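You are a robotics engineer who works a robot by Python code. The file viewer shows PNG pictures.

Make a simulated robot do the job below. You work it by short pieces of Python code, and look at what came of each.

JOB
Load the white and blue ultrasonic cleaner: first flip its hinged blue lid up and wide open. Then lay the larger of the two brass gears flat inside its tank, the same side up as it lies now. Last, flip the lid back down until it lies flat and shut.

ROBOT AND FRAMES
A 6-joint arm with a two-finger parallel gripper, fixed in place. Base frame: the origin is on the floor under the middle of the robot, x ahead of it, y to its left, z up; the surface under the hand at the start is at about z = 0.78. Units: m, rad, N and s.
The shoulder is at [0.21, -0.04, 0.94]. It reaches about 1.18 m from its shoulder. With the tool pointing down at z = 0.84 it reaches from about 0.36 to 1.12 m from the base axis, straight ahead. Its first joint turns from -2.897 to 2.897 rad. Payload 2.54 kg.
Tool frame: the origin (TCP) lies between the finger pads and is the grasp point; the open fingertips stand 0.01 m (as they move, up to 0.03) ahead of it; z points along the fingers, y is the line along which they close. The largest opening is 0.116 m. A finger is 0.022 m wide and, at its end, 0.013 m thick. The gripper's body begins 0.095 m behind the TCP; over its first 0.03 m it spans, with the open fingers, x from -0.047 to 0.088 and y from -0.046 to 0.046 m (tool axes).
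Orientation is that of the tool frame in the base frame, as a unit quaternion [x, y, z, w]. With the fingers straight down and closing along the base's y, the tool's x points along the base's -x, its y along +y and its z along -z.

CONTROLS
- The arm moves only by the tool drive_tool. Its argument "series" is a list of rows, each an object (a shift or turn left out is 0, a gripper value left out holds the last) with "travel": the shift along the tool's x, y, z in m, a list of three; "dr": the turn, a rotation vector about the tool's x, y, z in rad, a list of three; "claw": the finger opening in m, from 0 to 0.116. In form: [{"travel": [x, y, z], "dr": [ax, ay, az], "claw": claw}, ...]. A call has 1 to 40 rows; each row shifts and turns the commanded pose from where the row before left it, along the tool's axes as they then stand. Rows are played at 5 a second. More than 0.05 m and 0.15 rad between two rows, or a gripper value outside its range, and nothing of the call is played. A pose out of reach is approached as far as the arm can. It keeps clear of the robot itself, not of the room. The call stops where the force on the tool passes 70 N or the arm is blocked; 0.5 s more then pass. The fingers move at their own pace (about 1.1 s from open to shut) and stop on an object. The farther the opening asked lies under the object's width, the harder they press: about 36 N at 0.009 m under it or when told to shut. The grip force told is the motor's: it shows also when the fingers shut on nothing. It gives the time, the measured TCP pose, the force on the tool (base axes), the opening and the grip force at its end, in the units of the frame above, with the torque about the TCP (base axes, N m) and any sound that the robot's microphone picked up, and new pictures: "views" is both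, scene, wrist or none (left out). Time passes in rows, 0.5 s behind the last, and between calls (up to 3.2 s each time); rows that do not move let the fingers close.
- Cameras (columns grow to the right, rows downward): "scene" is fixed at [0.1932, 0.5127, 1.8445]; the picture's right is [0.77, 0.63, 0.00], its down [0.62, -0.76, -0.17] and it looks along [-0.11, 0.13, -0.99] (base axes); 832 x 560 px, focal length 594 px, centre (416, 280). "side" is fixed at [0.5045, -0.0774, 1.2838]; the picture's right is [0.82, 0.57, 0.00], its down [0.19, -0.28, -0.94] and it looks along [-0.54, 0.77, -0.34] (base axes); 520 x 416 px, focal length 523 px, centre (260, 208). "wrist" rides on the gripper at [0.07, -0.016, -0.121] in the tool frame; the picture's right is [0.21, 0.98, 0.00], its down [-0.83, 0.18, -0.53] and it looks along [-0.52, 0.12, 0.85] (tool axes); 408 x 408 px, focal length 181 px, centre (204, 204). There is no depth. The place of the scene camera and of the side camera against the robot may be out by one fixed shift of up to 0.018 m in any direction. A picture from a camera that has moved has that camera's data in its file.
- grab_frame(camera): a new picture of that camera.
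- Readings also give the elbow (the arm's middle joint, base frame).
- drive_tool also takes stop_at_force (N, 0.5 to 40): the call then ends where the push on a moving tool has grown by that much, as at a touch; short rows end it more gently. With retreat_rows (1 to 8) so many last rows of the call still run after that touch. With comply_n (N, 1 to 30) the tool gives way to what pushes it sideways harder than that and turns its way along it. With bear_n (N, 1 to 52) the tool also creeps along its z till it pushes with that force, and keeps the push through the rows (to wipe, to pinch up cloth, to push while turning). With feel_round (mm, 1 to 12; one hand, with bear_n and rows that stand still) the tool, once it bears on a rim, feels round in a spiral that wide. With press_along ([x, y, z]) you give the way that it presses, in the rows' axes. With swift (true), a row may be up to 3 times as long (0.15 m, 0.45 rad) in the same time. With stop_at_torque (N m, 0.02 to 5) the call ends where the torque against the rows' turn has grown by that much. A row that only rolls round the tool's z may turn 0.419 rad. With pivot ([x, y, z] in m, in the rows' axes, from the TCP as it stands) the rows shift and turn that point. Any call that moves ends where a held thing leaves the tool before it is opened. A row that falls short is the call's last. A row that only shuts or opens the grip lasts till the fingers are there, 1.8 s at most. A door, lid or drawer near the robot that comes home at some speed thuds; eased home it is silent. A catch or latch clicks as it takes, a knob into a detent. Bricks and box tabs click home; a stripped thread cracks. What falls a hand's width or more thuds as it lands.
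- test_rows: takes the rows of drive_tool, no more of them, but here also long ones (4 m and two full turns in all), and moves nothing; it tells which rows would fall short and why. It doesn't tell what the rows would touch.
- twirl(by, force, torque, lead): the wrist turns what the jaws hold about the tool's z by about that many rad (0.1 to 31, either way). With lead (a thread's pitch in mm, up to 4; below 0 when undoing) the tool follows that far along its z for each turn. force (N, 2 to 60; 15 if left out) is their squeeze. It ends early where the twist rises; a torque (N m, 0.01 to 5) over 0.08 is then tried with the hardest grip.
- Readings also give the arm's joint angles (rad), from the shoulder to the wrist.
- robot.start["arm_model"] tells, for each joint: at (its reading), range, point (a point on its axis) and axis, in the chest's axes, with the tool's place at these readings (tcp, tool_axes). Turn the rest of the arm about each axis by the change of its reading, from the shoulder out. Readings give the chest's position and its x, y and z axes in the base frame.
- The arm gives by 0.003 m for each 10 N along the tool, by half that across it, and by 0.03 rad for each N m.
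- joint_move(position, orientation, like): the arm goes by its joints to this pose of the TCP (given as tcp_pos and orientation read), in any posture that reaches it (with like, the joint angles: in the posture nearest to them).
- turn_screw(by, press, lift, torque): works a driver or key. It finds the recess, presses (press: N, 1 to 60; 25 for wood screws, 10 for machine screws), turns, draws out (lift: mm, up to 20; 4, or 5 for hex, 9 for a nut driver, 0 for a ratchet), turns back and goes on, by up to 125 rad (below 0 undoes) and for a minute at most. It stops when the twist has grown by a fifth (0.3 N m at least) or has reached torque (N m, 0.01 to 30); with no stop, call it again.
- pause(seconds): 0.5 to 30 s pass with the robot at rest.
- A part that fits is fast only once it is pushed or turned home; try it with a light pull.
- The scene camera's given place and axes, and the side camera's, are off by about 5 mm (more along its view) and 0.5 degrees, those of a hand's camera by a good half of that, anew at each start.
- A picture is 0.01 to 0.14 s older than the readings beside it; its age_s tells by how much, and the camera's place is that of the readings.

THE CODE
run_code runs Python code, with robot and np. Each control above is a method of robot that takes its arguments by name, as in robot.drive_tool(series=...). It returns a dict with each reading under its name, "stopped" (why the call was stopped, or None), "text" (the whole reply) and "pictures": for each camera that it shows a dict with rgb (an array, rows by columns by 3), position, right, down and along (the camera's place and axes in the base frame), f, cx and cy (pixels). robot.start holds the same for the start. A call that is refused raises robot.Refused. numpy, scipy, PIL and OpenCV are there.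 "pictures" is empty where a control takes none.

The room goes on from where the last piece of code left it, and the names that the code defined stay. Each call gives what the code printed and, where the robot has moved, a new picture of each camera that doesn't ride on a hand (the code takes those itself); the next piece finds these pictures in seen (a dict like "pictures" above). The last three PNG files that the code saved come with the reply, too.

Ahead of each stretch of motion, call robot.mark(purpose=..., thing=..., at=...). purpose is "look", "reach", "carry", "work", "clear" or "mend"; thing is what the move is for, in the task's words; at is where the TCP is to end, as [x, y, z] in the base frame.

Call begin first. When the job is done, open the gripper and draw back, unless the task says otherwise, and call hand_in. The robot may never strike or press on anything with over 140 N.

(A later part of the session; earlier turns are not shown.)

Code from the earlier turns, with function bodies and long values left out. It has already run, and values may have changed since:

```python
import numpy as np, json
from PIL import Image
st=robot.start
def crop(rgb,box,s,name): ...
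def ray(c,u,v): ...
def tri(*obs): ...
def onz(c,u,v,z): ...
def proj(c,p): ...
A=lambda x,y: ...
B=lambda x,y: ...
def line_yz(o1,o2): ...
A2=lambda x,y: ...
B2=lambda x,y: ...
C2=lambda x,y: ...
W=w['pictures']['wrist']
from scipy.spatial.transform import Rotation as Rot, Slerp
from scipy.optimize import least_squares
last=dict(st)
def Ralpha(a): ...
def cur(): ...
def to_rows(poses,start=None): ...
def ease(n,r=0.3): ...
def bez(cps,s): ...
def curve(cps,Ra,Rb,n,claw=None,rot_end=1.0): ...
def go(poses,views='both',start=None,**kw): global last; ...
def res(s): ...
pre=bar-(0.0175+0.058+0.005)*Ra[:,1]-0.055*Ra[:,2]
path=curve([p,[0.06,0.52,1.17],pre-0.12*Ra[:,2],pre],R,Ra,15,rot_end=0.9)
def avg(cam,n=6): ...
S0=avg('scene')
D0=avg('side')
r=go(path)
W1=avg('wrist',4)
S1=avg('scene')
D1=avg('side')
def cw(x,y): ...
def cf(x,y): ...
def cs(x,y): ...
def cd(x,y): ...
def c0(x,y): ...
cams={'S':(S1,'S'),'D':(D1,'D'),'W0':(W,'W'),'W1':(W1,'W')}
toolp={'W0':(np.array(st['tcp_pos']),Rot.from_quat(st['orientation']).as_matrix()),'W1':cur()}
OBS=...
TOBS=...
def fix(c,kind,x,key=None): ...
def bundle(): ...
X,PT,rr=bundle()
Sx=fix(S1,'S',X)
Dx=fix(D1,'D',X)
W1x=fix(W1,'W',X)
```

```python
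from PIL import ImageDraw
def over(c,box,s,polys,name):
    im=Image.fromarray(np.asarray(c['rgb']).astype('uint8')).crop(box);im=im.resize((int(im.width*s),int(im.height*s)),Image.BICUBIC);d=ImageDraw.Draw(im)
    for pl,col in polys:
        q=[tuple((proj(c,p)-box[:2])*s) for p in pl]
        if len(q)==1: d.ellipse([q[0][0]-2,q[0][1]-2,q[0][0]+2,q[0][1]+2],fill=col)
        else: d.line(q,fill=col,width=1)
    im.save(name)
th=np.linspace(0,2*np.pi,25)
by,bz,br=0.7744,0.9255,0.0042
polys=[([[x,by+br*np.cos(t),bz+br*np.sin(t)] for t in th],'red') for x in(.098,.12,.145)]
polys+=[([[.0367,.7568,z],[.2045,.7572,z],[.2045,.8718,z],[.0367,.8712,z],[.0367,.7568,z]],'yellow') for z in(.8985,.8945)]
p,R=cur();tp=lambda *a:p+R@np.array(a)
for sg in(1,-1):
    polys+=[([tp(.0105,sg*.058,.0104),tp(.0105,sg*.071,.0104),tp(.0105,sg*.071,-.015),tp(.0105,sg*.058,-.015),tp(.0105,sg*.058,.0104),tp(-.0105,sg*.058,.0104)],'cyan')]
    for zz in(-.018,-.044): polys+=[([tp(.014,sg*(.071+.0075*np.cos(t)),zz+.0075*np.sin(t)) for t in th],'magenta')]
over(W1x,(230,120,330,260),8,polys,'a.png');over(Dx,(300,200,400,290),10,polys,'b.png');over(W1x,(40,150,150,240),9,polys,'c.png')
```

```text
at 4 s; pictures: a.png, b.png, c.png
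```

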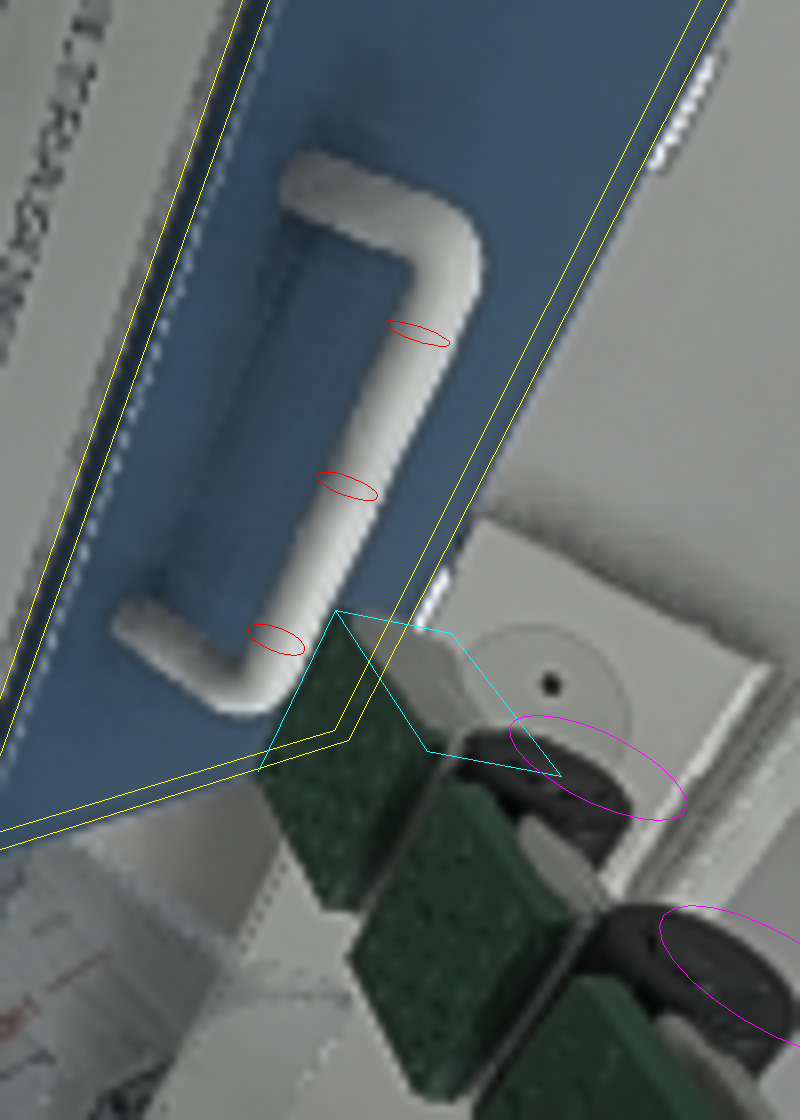

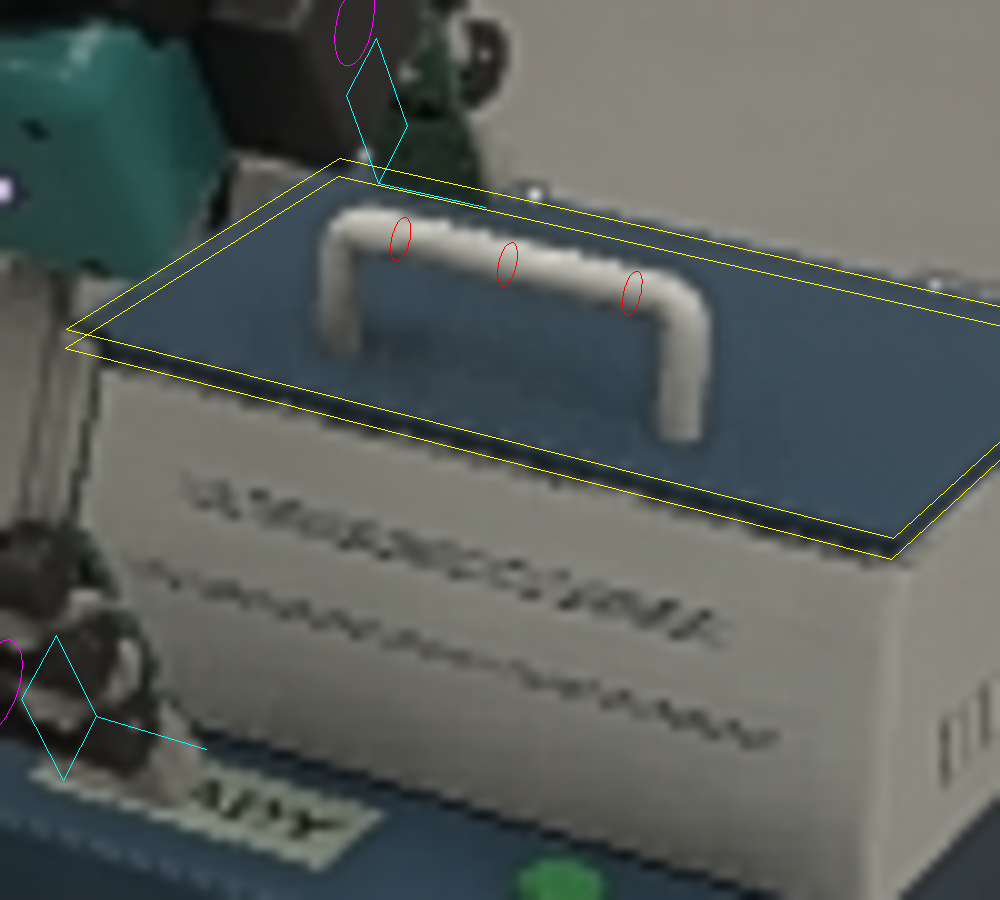

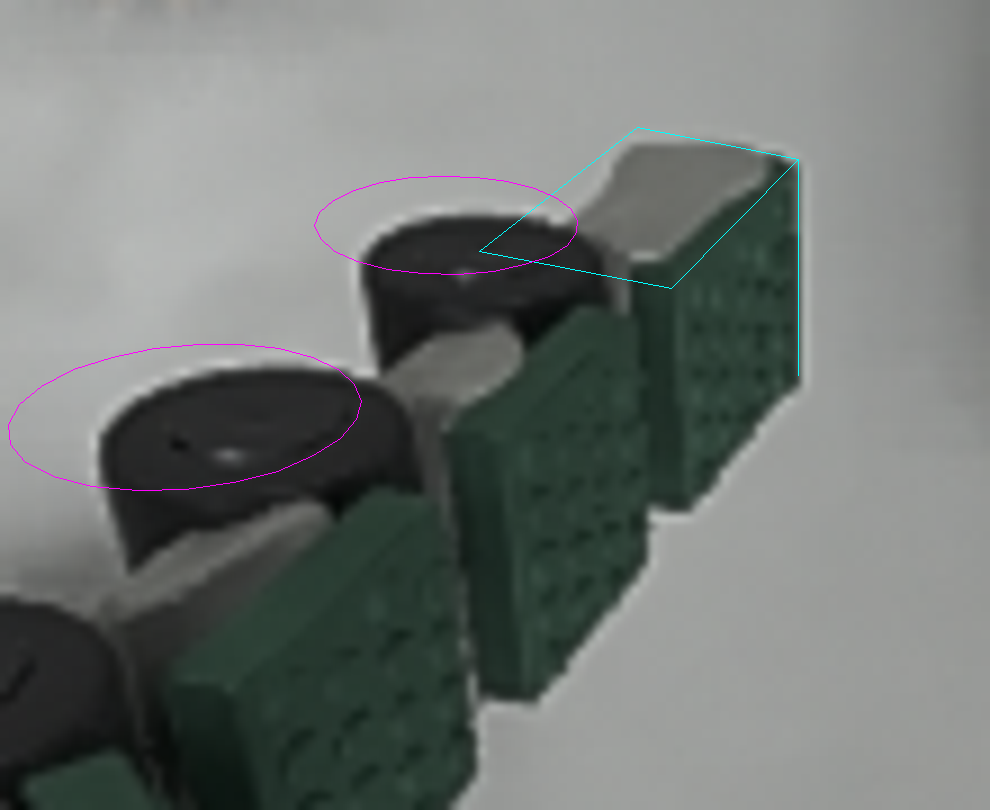

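```python
H=np.array([0.121,0.8755,0.8965])
def lidpt(thd,u,n):
    t=np.radians(thd);return H+u*np.array([0,-np.cos(t),np.sin(t)])+n*np.array([0,np.sin(t),np.cos(t)])
def barpt(thd): return lidpt(thd,0.101,0.0293)
def hook(thd,al,d=0.012,gap=0.0):
    R=Ralpha(al);return (barpt(thd)-R@np.array([0,0.0742+gap,0.0104-d]),R)
def al_of(t): return float(np.interp(t,[0,40,60,75,90,100,120],[35,35,30,23.5,15,13,13]))
def clear(pose):
    p,R=pose;e=R.T@(np.array([p[0],.907,1.187])-p);e2=R.T@(np.array([p[0],.907,1.208])-p);return round(min(e[1],e2[1])-0.047,3),round(e[2],3)
for t in(0,30,60,75,90,100,110): print(t,hook(t,al_of(t))[0],clear(hook(t,al_of(t))))
p,R=cur()
a=hook(0,35,d=-0.006,gap=0.005);b=hook(0,35,d=0.011,gap=0.004)
path=[(p+(a[0]-p)*s,Ralpha(35)) for s in(.25,.5,.75,1)]+[((a[0]+b[0])/2,b[1]),b]+[hook(t,35) for t in(1,5,9,12)]
print(robot.test_rows(series=to_rows(path+[hook(t,al_of(t)) for t in range(20,111,10)]))['text'])
robot.mark(purpose='reach',thing='handle of the blue lid',at=[float(x) for x in b[0]])
r=go(path[:6],views='wrist',stop_at_force=6)
print(b[0])
Wc=fix(r['pictures']['wrist'],'W',X)
over(Wc,(200,110,340,270),6,polys[:5],'a.png')
```

```text
0 [0.121  0.7146 0.8819] (np.float64(0.286), np.float64(-0.14))
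30 [0.121  0.7428 0.9285] (np.float64(0.236), np.float64(-0.118))
60 [0.121  0.7869 0.9601] (np.float64(0.17), np.float64(-0.136))
75 [0.121  0.8103 0.9706] (np.float64(0.128), np.float64(-0.16))
90 [0.121  0.8335 0.9768] (np.float64(0.078), np.float64(-0.184))
100 [0.121  0.85   0.9726] (np.float64(0.057), np.float64(-0.196))
110 [0.121  0.8656 0.9631] (np.float64(0.044), np.float64(-0.209))
every row is in reach
time: 7.0
tcp_pos: [0.1213, 0.7113, 0.8774]
orientation: [-0.002, 0.953, 0.304, 0.0]
contact_force: [1.2, 0.2, 0.0]
ft_torque: [0.02, -0.01, 0.01]
gripper_width: 0.116
gripper_force: 0.1
joint angles: [-1.716, 0.494, 0.0, 2.265, -0.101, 0.958, 1.744]
elbow: [0.1769, 0.1676, 1.3309]
joints allow a turn about the tool's z of: [1.222, -4.712]
chest position: [0.2108, 0.0027, 0.939]
chest axes: [[1.0, 0.0, -0.0004], [0.0, 1.0, -0.0016], [0.0004, 0.0016, 1.0]]
[0.121  0.7108 0.8805]
at 7 s; pictures: scene, side, a.png
```

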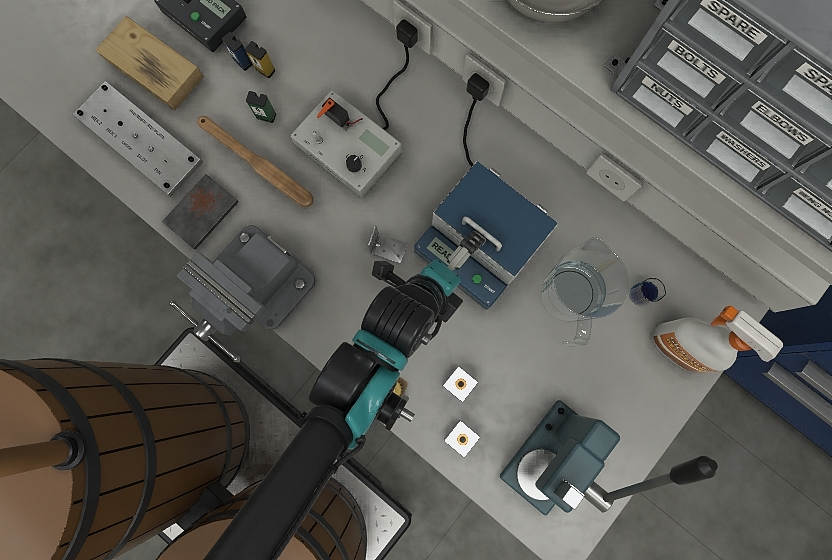

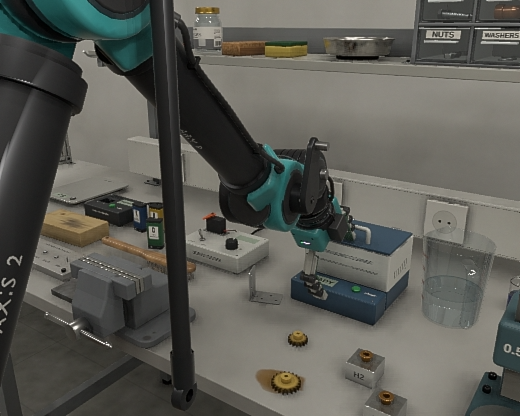

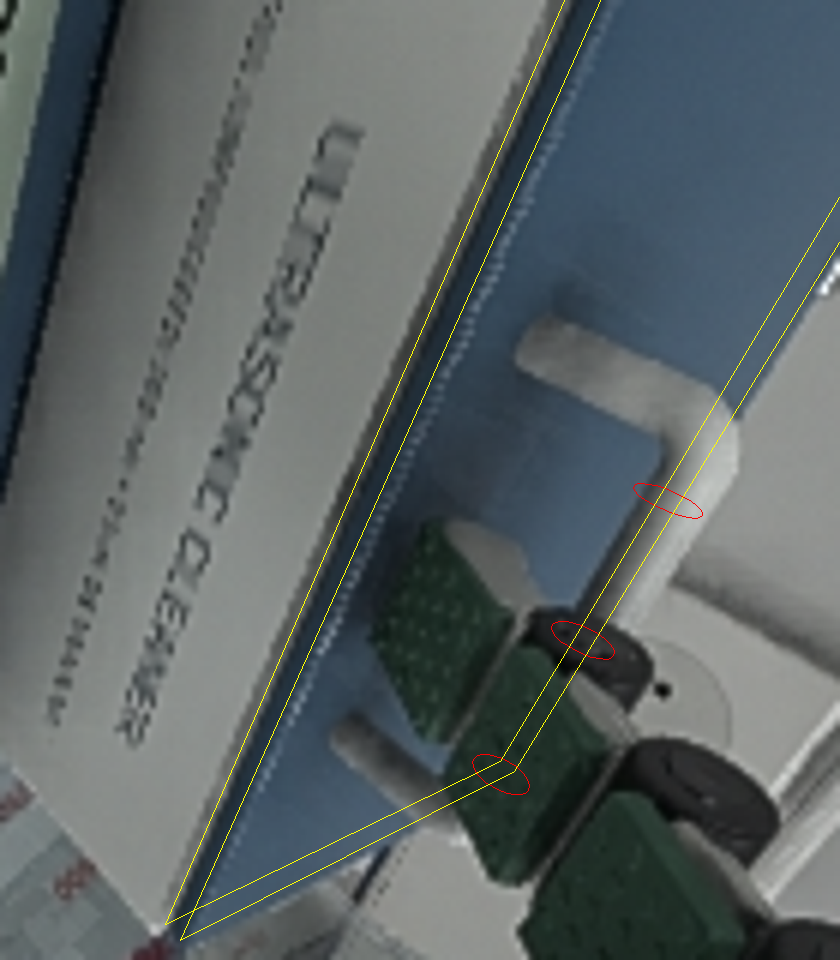

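```python
W2=avg('wrist',4);print(W2['position'],r['pictures']['wrist']['position'],W2['along'],r['pictures']['wrist']['along'])
over(fix(W2,'W',X),(200,110,340,270),6,polys[:5],'a.png')
over(fix(W2,'W',X),(0,0,408,408),2.6,[([v],'red') for v in PT.values()],'b.png')
```

```text
[0.0522 0.6277 0.9682] [0.0522 0.6277 0.9682] [ 0.5204  0.585  -0.6221] [ 0.5204  0.585  -0.6221]
at 7 s; pictures: a.png, b.png
```

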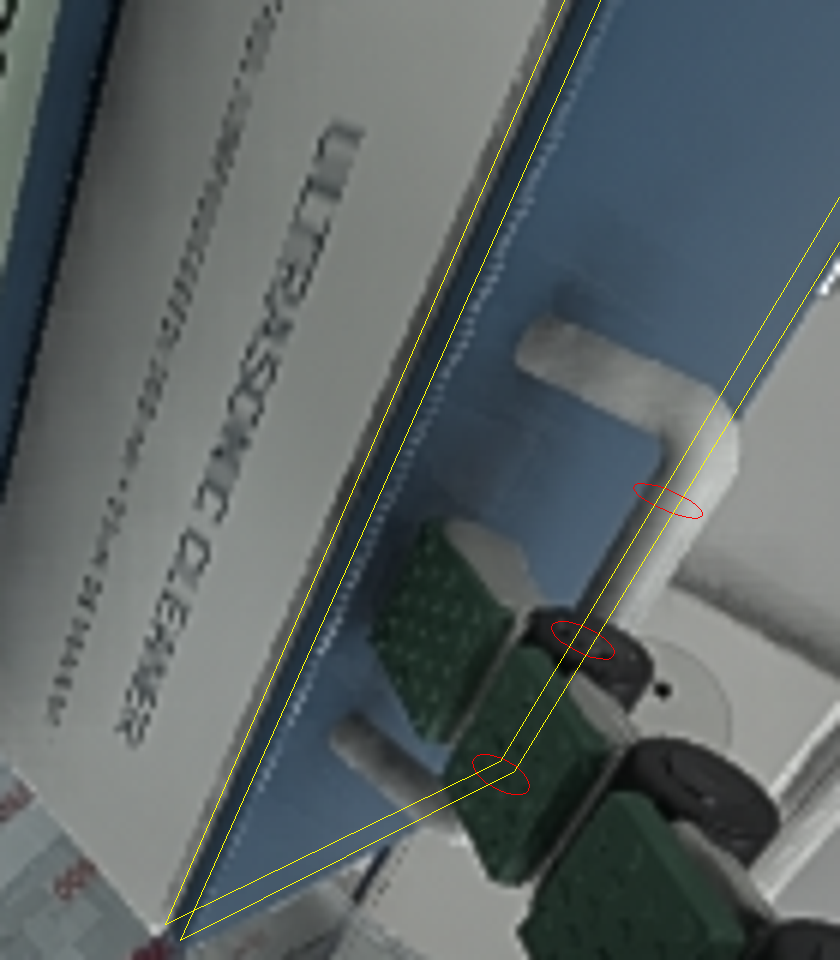

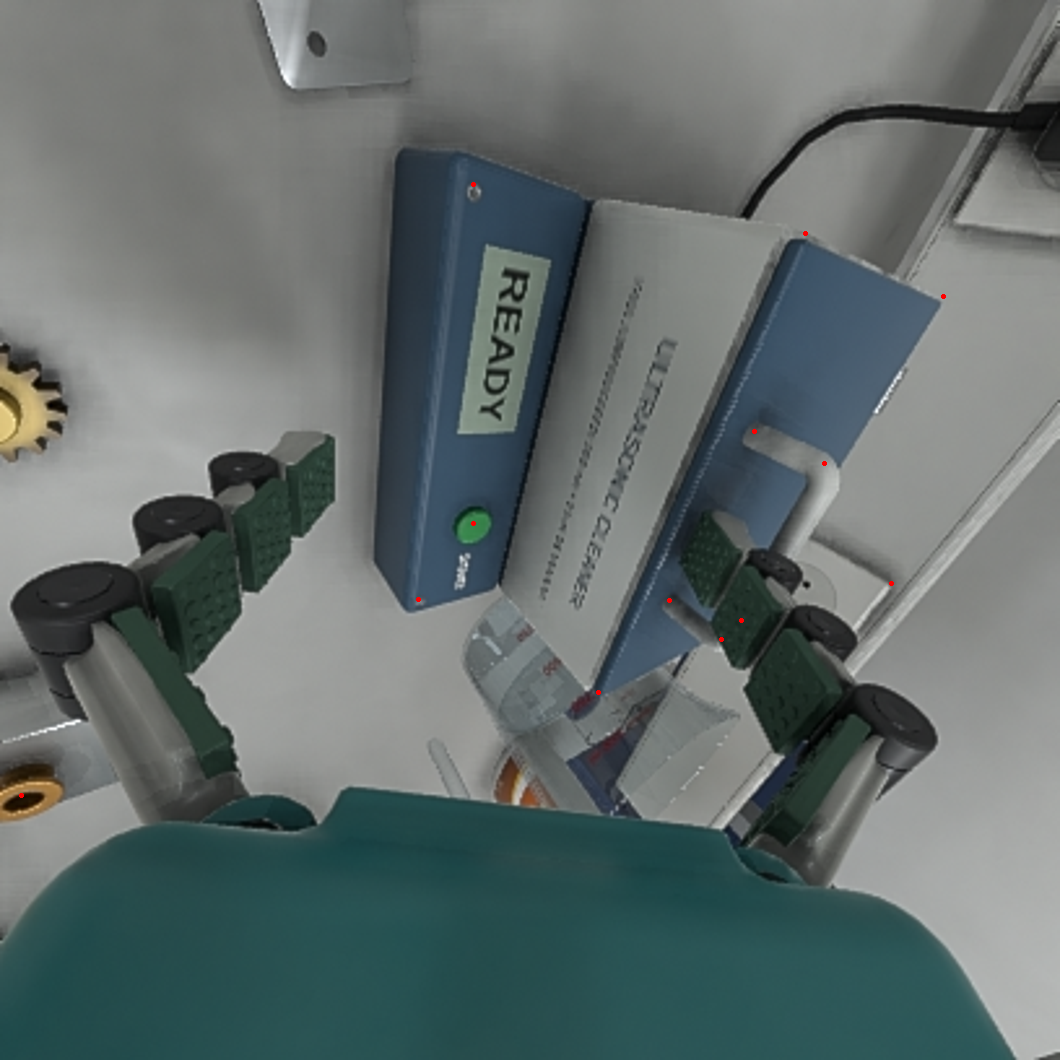

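```python
cams['W2']=(W2,'W');toolp['W2']=cur()
c2=lambda x,y:(x/2.6,y/2.6);c2a=lambda x,y:(200+x/6,110+y/6)
for k,o in{'lidFL':c2(805,240),'lidBL':c2(942,301),'lidFR':c2a(182,945),'hLfoot':c2a(540,345),'hRfoot':c2a(350,730),'hLtop':c2a(697,430),'button':c2(475,526),'screwL':c2(474,192),'screwR':c2(420,603),'bush':c2(24,799),'sockTL':c2(891,585)}.items(): OBS[k]['W2']=o
del OBS['lidFL']['D']
X,PT,rr=bundle();print(X[:23],np.abs(rr).max())
for k,v in PT.items(): print(k,v)
# track the commanded pose
cmd=(b[0]+(pre-toolp['W1'][0]), b[1]@toolp['W1'][1].T@Ralpha(35))
print(cmd[0],cur()[0])
def go(poses,views='wrist',**kw):
    global last,cmd
    r=robot.drive_tool(series=to_rows(poses,cmd),views=views,**kw);last=r;print(r['text'])
    cmd=cur() if r['stopped'] else (poses[-1][0],poses[-1][1])
    print('aim',poses[-1][0],'stopped',r['stopped']);return r
dH=(PT['hLfoot']+PT['hRfoot']+PT['hLtop']+PT['hRtop'])/4-np.array([0.121,0.77425,0.9124]);print('dH',dH)
H=H+dH
robot.mark(purpose='work',thing='blue lid',at=[float(x) for x in hook(86,al_of(86))[0]])
r=go([hook(0,35,d=0.012,gap=0.002),hook(3,35),hook(7,35),hook(11,35)],stop_at_force=8)
if not r['stopped'] and np.linalg.norm(r['contact_force'])<4:
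    Wm=r['pictures']['wrist']
    r=go([hook(t,al_of(t)) for t in 11+(86-11)*ease(14)])
    crop(Wm['rgb'],(0,0,408,408),2,'a.png')
crop(r['pictures']['wrist']['rgb'],(0,0,408,408),2.5,'b.png')
```

```text
[ 0.      0.0007 -0.0007 -0.0016 -0.0022  0.0021 -0.0011  0.0007  0.0013
  0.0011 -0.003   0.0008  0.0021 -0.001   0.0009  0.0003  0.0002 -0.0007
 -0.0079  0.0157  0.0034  0.0009 -0.0451] 3.8417008656813323
lidFL [0.0382 0.7561 0.8994]
lidBL [0.0376 0.8715 0.8985]
lidFR [0.2047 0.7575 0.8991]
lidBR [0.2057 0.8719 0.8984]
hLfoot [0.0872 0.7739 0.9014]
hRfoot [0.1568 0.7749 0.901 ]
hLtop [0.0877 0.7739 0.924 ]
hRtop [0.1553 0.775  0.924 ]
button [0.1595 0.729  0.8287]
screwL [0.0446 0.7099 0.8251]
screwR [0.1999 0.7096 0.825 ]
gearS [0.1218 0.5903 0.7951]
gearL [0.1643 0.4864 0.7941]
bush [0.251  0.5711 0.8183]
sockTL [0.1906 0.9967 0.9292]
[0.1205 0.712  0.877 ] [0.1213 0.7113 0.8774]
dH [0.0008 0.0002 0.0002]
time: 8.5
tcp_pos: [0.122, 0.7215, 0.9012]
orientation: [0.0, 0.954, 0.301, -0.001]
contact_force: [-0.7, -1.0, 0.5]
ft_torque: [0.02, -0.05, 0.02]
gripper_width: 0.116
gripper_force: 0.0
joint angles: [-1.714, 0.478, 0.0, 2.196, -0.101, 0.963, 1.745]
elbow: [0.1792, 0.1625, 1.3363]
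joints allow a turn about the tool's z of: [1.222, -4.712]
chest position: [0.2108, 0.0026, 0.939]
chest axes: [[1.0, 0.0, -0.0003], [0.0, 1.0, -0.0015], [0.0003, 0.0015, 1.0]]
aim [0.1218 0.7223 0.9008] stopped None
time: 11.6
tcp_pos: [0.1208, 0.826, 0.9778]
orientation: [0.001, 0.989, 0.149, 0.001]
contact_force: [-0.1, 0.6, -0.6]
ft_torque: [0.01, -0.01, -0.02]
gripper_width: 0.116
gripper_force: 0.0
joint angles: [-1.684, 0.756, 0.0, 1.696, -0.038, 1.274, 1.691]
elbow: [0.1751, 0.2623, 1.2644]
joints allow a turn about the tool's z of: [1.222, -4.712]
chest position: [0.2089, 0.0029, 0.9392]
chest axes: [[1.0, 0.0, -0.0004], [0.0, 1.0, -0.0022], [0.0004, 0.0022, 1.0]]
aim [0.1218 0.8275 0.9759] stopped None
at 12 s; pictures: scene, side, a.png, b.png
```

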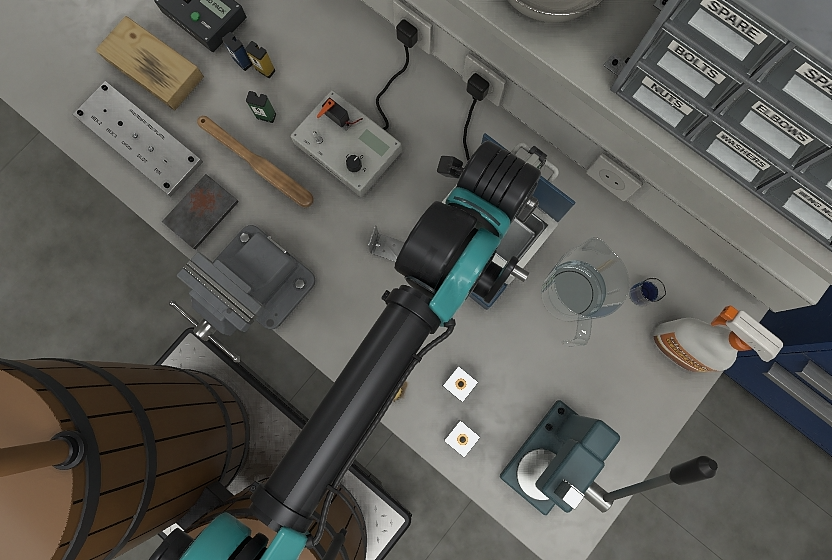

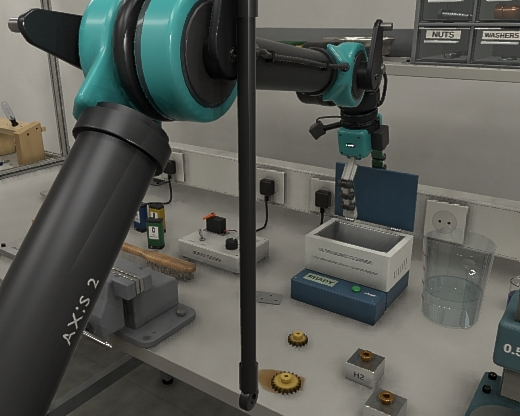

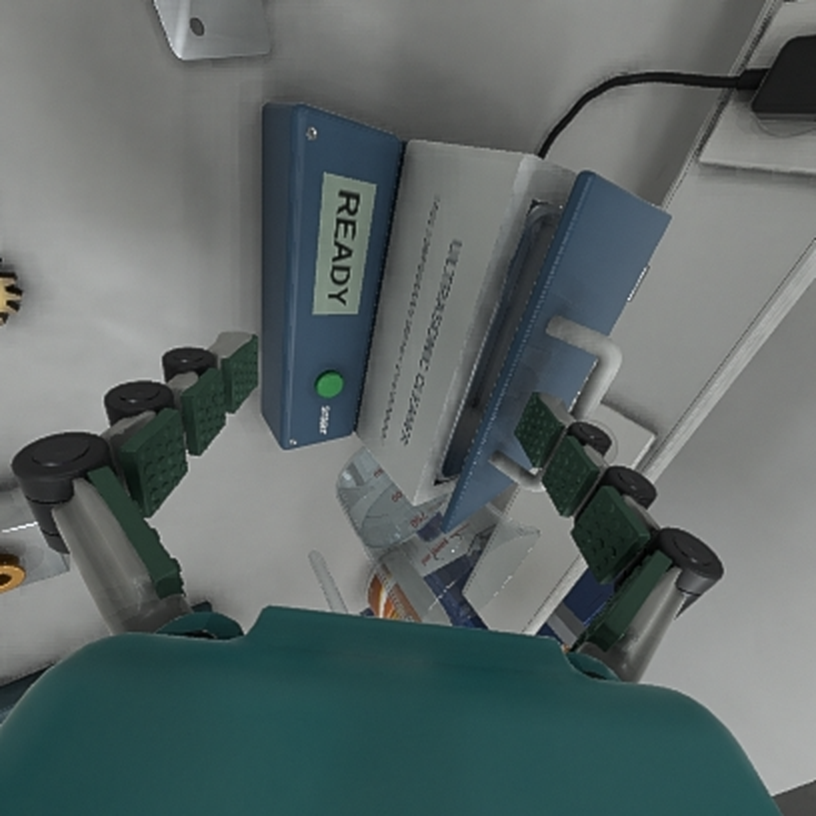

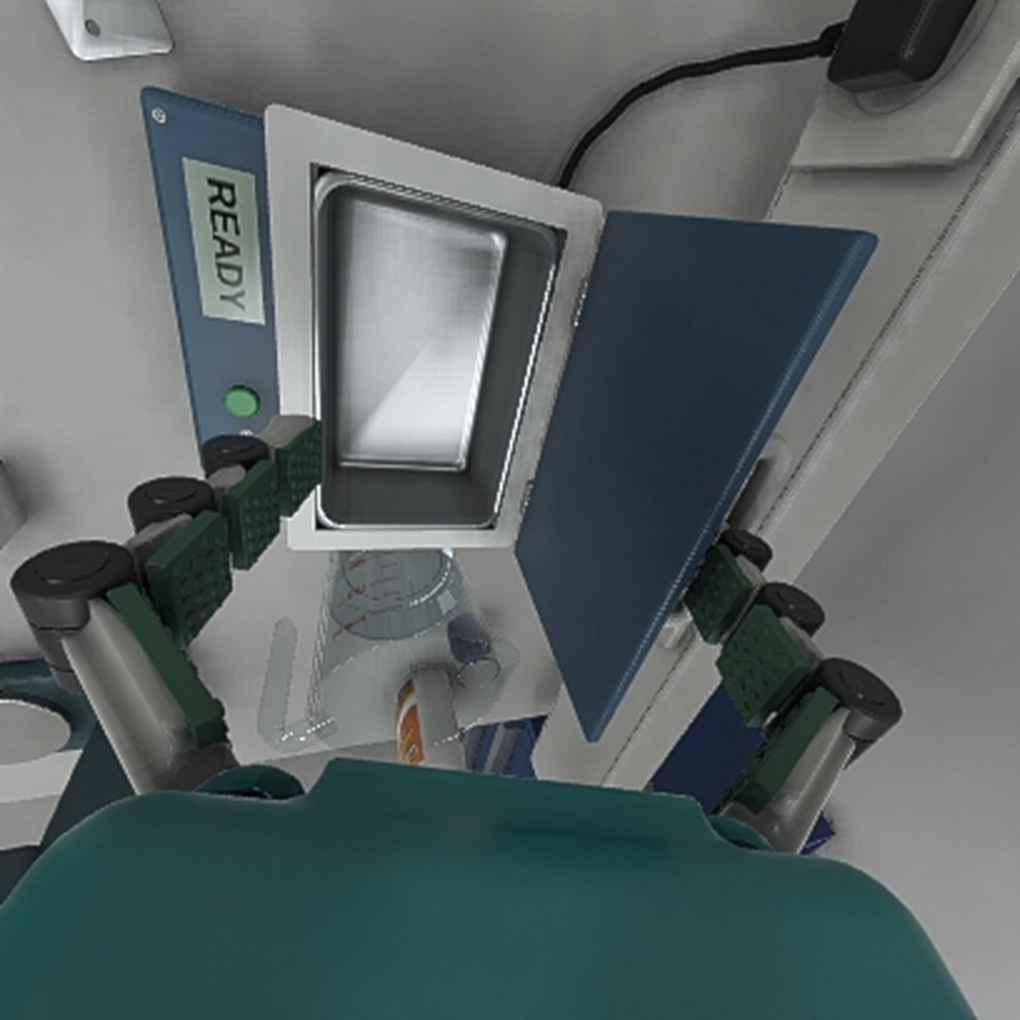

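```python
W3=avg('wrist',4);W3x=fix(W3,'W',X);Sx=fix(S1,'S',X);Dx=fix(D1,'D',X)
def onx(c,u,v,x):
    o,d=ray(c,u,v);return o+d*(x-o[0])/d[0]
def ang(p): return round(float(np.degrees(np.arctan2(p[2]-H[2],-(p[1]-H[1])))),1),round(float(np.linalg.norm((p-H)[1:])),4)
for o,x in((cf(878,238),.038),(cf(594,742),.205)): q=onx(W3x,*o,x);print(q,ang(q))
for o in[(268,104),(603,203),(289,548),(313,163),(567,230),(498,530),(315,528)]: print('rim',onz(W3x,*cf(*o),0.8945))
for z in(.82,.83,.84): print('floor',z,[onz(W3x,*cf(*o),z) for o in[(505,233),(464,470),(338,465)]])
S3=avg('scene');D3=avg('side');S3x=fix(S3,'S',X);D3x=fix(D3,'D',X)
p,R=cur()
polys=[([p+R@np.array([.047*np.cos(t),.047*np.sin(t),z]) for t in th],'red') for z in(-.1,-.19,-.245,-.3)]+[([[0,.907,1.208],[.3,.907,1.208]],'yellow')]
over(S3x,(390,100,600,330),4.5,polys,'a.png');over(D3x,(280,0,440,300),3.6,polys,'b.png')
print(robot.pause(seconds=0.5)['text'] if False else '')
```

```text
[0.038  0.8709 1.0134] (87.6, 0.1168)
[0.205  0.8696 1.0141] (87.1, 0.1176)
rim [0.0365 0.7566 0.8945]
rim [0.0362 0.8722 0.8945]
rim [0.2058 0.7557 0.8945]
rim [0.048  0.7687 0.8945]
rim [0.0478 0.8602 0.8945]
rim [0.1947 0.8626 0.8945]
rim [0.1935 0.7676 0.8945]
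floor 0.82 [array([0.0553, 0.8579, 0.82  ]), array([0.1985, 0.8593, 0.82  ]), array([0.1994, 0.7776, 0.82  ])]
floor 0.83 [array([0.0551, 0.8549, 0.83  ]), array([0.193 , 0.8562, 0.83  ]), array([0.1938, 0.7776, 0.83  ])]
floor 0.84 [array([0.0549, 0.8519, 0.84  ]), array([0.1875, 0.8532, 0.84  ]), array([0.1882, 0.7776, 0.84  ])]
at 12 s; pictures: a.png, b.png
```

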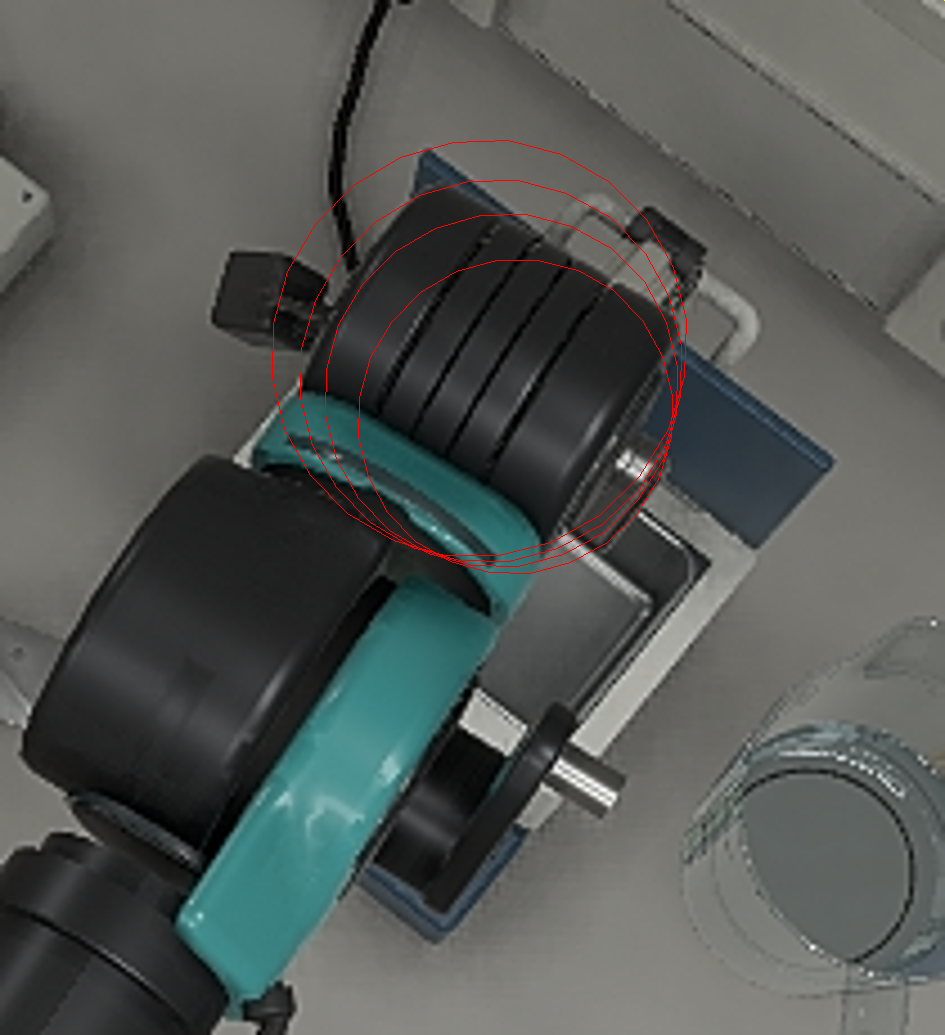

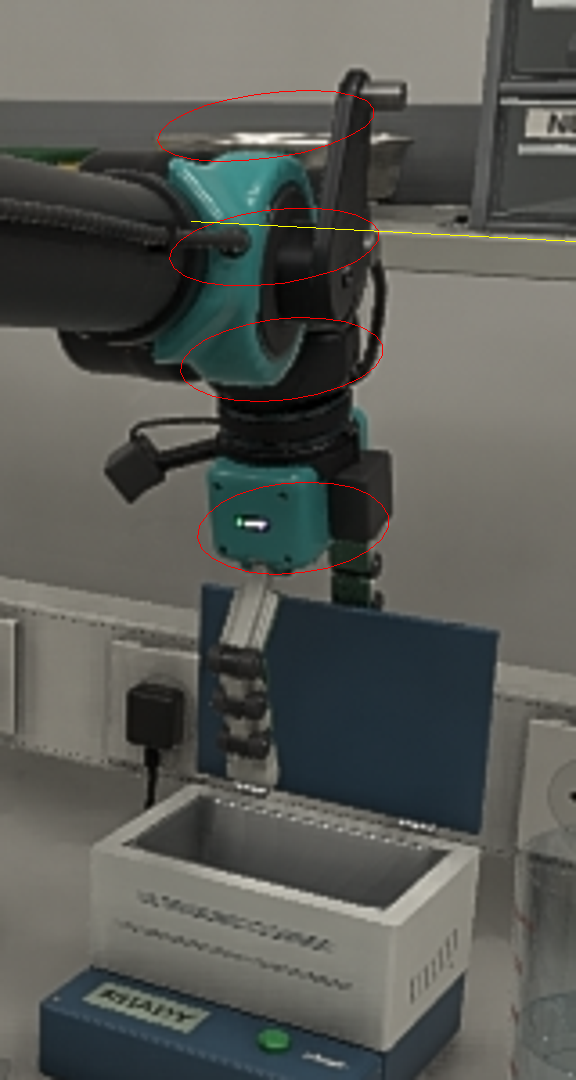

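```python
ts=[89,92,95,98,100,102]
path=[hook(t,np.interp(t,[86,102],[17.3,9.5]),d=np.interp(t,[86,102],[.012,.009])) for t in ts]
print([clear(q) for q in path])
robot.mark(purpose='work',thing='blue lid',at=[float(x) for x in path[-1][0]])
r=go(path,stop_at_force=3)
W4=avg('wrist',3);W4x=fix(W4,'W',X)
def lidpoly(t,col,n=0.002): return ([lidpt(t,u,n)+[dx,0,0] for u,dx in((.004,-.0835),(.1185,-.0835),(.1185,.0835),(.004,.0835))],col)
over(W4x,(0,0,408,408),2.5,[lidpoly(100,'red'),lidpoly(105,'yellow')],'a.png')
```

```text
[(np.float64(0.082), np.float64(-0.182)), (np.float64(0.073), np.float64(-0.185)), (np.float64(0.064), np.float64(-0.189)), (np.float64(0.054), np.float64(-0.192)), (np.float64(0.048), np.float64(-0.194)), (np.float64(0.042), np.float64(-0.197))]
time: 13.3
tcp_pos: [0.1217, 0.8496, 0.9809]
orientation: [0.0, 0.996, 0.087, 0.0]
contact_force: [-0.6, -1.0, 0.4]
ft_torque: [0.05, 0.0, 0.01]
gripper_width: 0.116
gripper_force: 0.1
joint angles: [-1.676, 0.929, 0.0, 1.527, -0.019, 1.396, 1.677]
elbow: [0.1726, 0.315, 1.2067]
joints allow a turn about the tool's z of: [1.222, -4.538]
chest position: [0.2089, 0.0029, 0.9392]
chest axes: [[1.0, 0.0, -0.0003], [0.0, 1.0, -0.0022], [0.0003, 0.0022, 1.0]]
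aim [0.1218 0.8519 0.9785] stopped None
at 13 s; pictures: scene, side, a.png
```

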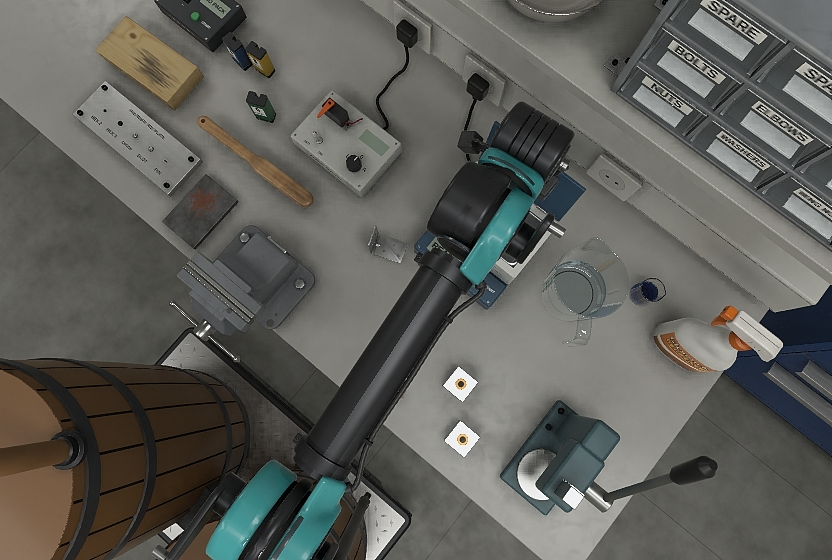

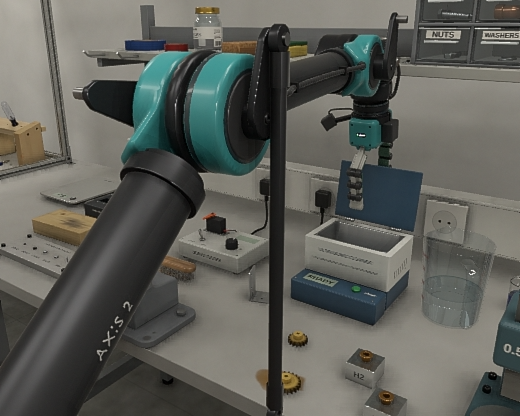

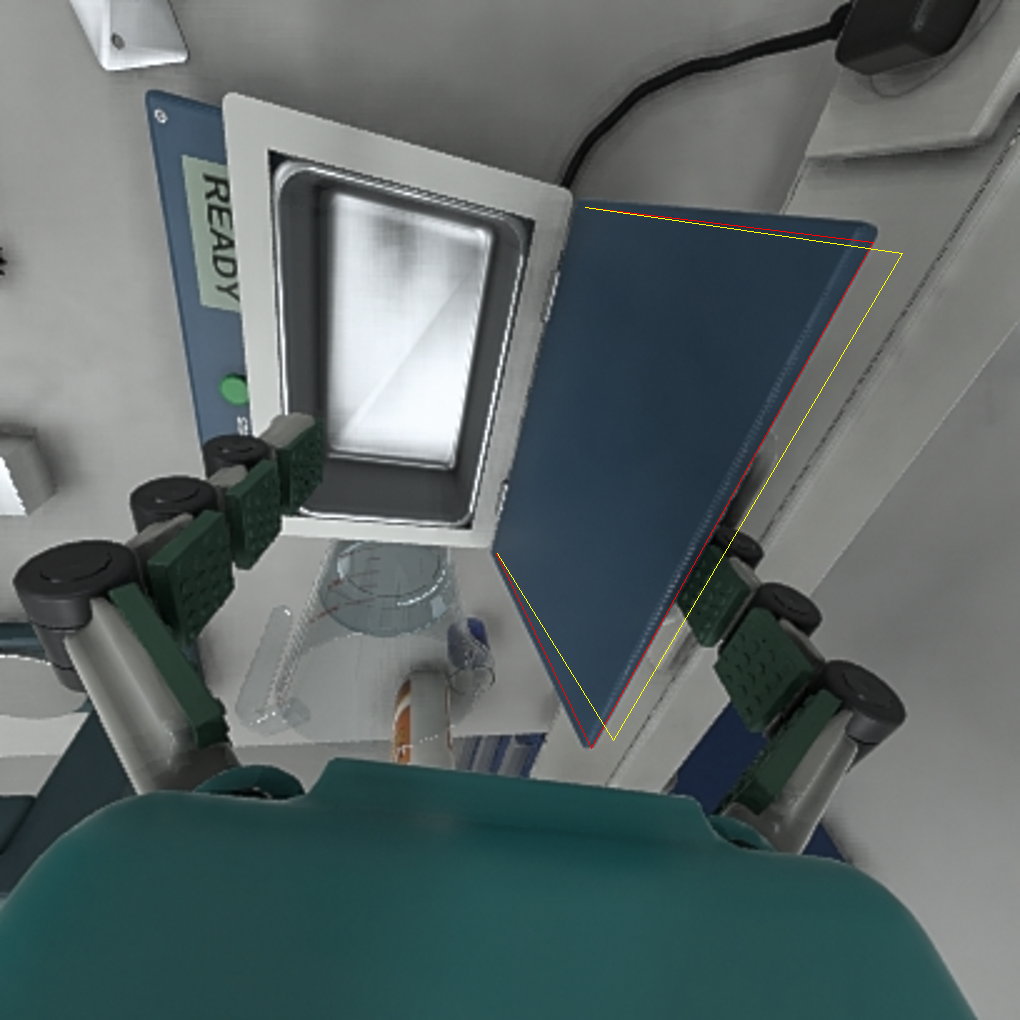

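```python
S0x=fix(S0,'S',X);D0x=fix(D0,'D',X)
g=PT['gearL'].copy()
circ=lambda c,r,z:[[c[0]+r*np.cos(t),c[1]+r*np.sin(t),z] for t in th]
polys=[(circ(g,.0225,.780),'red'),(circ(g,.0225,.786),'cyan'),(circ(g,.0075,.786),'cyan'),(circ(g,.0075,.794),'lime')]
over(D0x,(262,362,312,402),20,polys,'a.png');over(S0x,(370,370,412,410),20,polys,'b.png')
for a,b in(((505,233),(492,230)),((464,470),(455,469))): print(tri((W3x,)+cf(*a),(W4x,)+cf(*b)))
print(tri((W3x,)+cf(464,470),(W4x,)+cf(455,469),(S3x,390+652/4.5,100+604/4.5)))
for z in(.83,.835,.84,.845): print('floor',z,[onz(W4x,*cf(*o),z) for o in[(333,192),(492,230),(455,469),(327,455)]])
crop(W4['rgb'],(95,50,235,225),6,'c.png')
```

```text
(array([0.0545, 0.8558, 0.8268]), [0.0006, 0.0006])
(array([0.1966, 0.8586, 0.8222]), [0.0006, 0.0006])
(array([0.1891, 0.8549, 0.8355]), [0.0009, 0.0017, 0.0014])
floor 0.83 [array([0.0547, 0.7799, 0.83  ]), array([0.0539, 0.8554, 0.83  ]), array([0.1918, 0.8574, 0.83  ]), array([0.1919, 0.7776, 0.83  ])]
floor 0.835 [array([0.0546, 0.7806, 0.835 ]), array([0.0538, 0.8547, 0.835 ]), array([0.1891, 0.8567, 0.835 ]), array([0.1892, 0.7784, 0.835 ])]
floor 0.84 [array([0.0545, 0.7813, 0.84  ]), array([0.0537, 0.854 , 0.84  ]), array([0.1865, 0.8559, 0.84  ]), array([0.1866, 0.7791, 0.84  ])]
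floor 0.845 [array([0.0544, 0.782 , 0.845 ]), array([0.0536, 0.8532, 0.845 ]), array([0.1838, 0.8552, 0.845 ]), array([0.1839, 0.7799, 0.845 ])]
at 13 s; pictures: a.png, b.png, c.png
```

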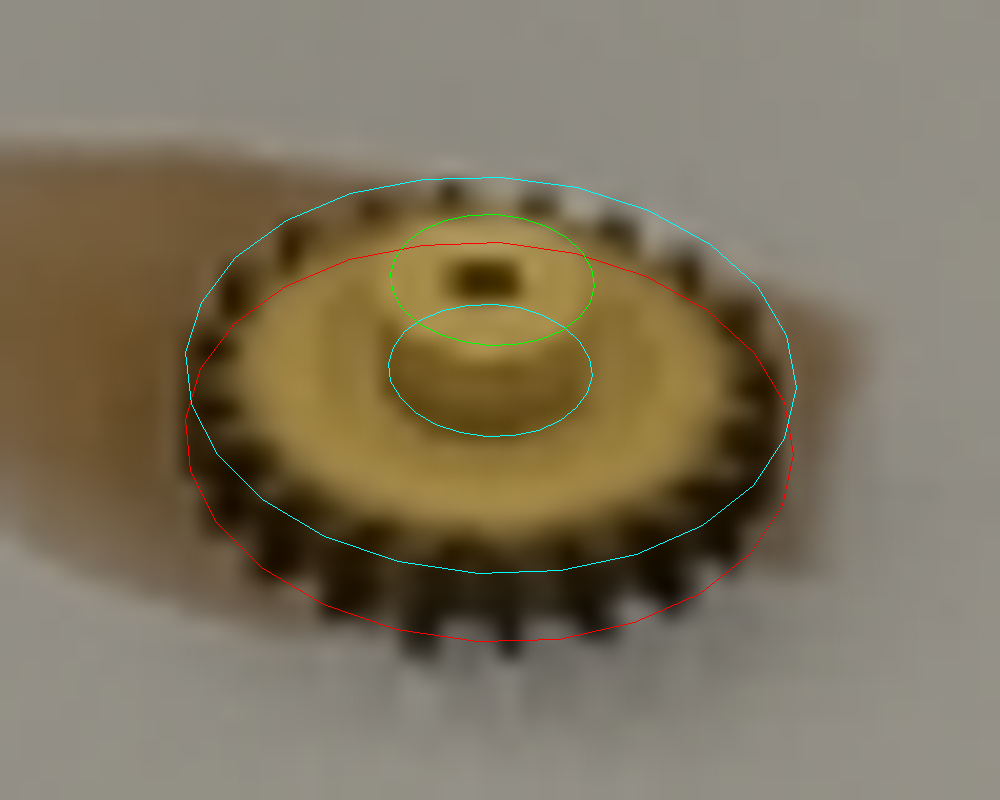

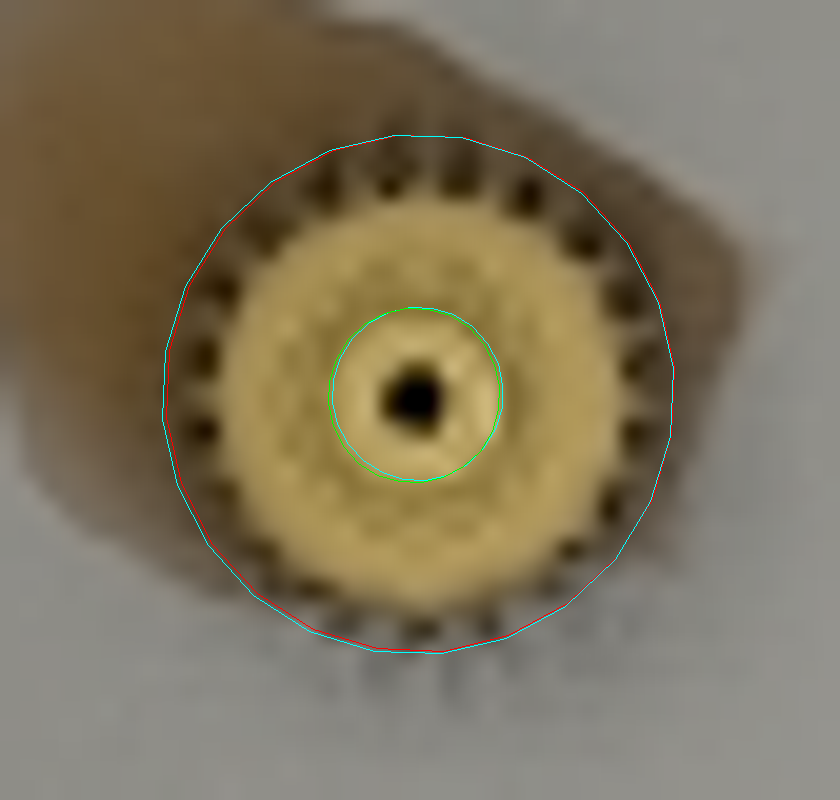

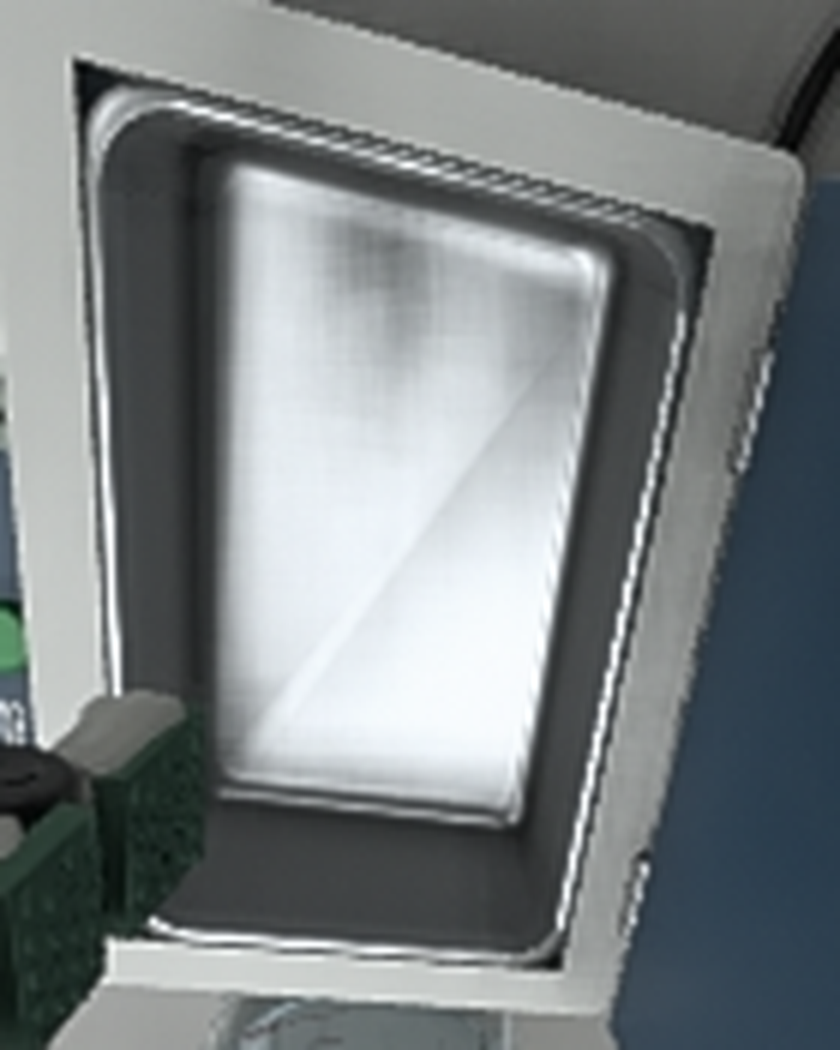

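```python
p,R=cmd
zt=R[:,2];yt=R[:,1]
p0=p-0.002*yt
up=p0-0.048*zt
hov=np.array([g[0],g[1],0.868])
path1=[(p0-s*zt,R) for s in(.005,.016,.031,.048)]
ss=np.linspace(0,1,400);cps=[up,up-0.04*zt,[0.13,0.70,1.07],[g[0],g[1]+0.02,1.02],hov]
def along(cps,steps):
    pp=np.array([bez(cps,s) for s in ss]);L=np.r_[0,np.cumsum(np.linalg.norm(np.diff(pp,axis=0),axis=1))]
    e=np.cumsum(steps)/np.sum(steps);print('len',L[-1],'max step',L[-1]*max(steps)/np.sum(steps))
    return [bez(cps,np.interp(x*L[-1],L,ss)) for x in e],e
pp,e=along(cps,[.5,.65,.8,1,1,1,1,1,1,1,.9,.7,.45,.2])
path2=[(q,Ralpha(9.5*(1-min(1,x/0.8))),None if q[1]>0.80 else 0.032) for q,x in zip(pp,e)]
for q in path1+path2: print(q[0],'tipA',q[0]+q[1]@[0,.058,.0104],clear(q[:2])[0])
print(robot.test_rows(series=to_rows(path1+path2,cmd))['text'])
```

```text
len 0.4505137786694862 max step 0.04022444452406128
[0.1218 0.8491 0.9831] tipA [0.1218 0.908  0.9824] 0.044
[0.1218 0.8473 0.994 ] tipA [0.1218 0.9062 0.9933] 0.044
[0.1218 0.8448 1.0087] tipA [0.1218 0.9037 1.0081] 0.044
[0.1218 0.842  1.0255] tipA [0.1218 0.9009 1.0248] 0.044
[0.1225 0.8297 1.0405] tipA [0.1225 0.8886 1.0393] 0.052
[0.1245 0.8051 1.0488] tipA [0.1245 0.864  1.0468] 0.074
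[0.1275 0.7732 1.0518] tipA [0.1275 0.8321 1.049 ] 0.103
[0.1319 0.7333 1.05  ] tipA [0.1319 0.7921 1.0461] 0.141
[0.1365 0.6939 1.0438] tipA [0.1365 0.7526 1.0388] 0.178
[0.1415 0.6553 1.0337] tipA [0.1415 0.7139 1.0276] 0.215
[0.1465 0.6179 1.0197] tipA [0.1465 0.6764 1.0125] 0.251
[0.1514 0.5824 1.0014] tipA [0.1514 0.6408 0.9932] 0.284
[0.1561 0.5499 0.9783] tipA [0.1561 0.608  0.969 ] 0.314
[0.1601 0.5218 0.9499] tipA [0.1601 0.5798 0.9395] 0.338
[0.1627 0.5022 0.9196] tipA [0.1627 0.5602 0.9092] 0.358
[0.164  0.4918 0.8935] tipA [0.164  0.5498 0.8831] 0.368
[0.1643 0.4876 0.8759] tipA [0.1643 0.5456 0.8655] 0.372
[0.1643 0.4864 0.868 ] tipA [0.1643 0.5444 0.8576] 0.374
every row is in reach
at 13 s; pictures: scene, side
```

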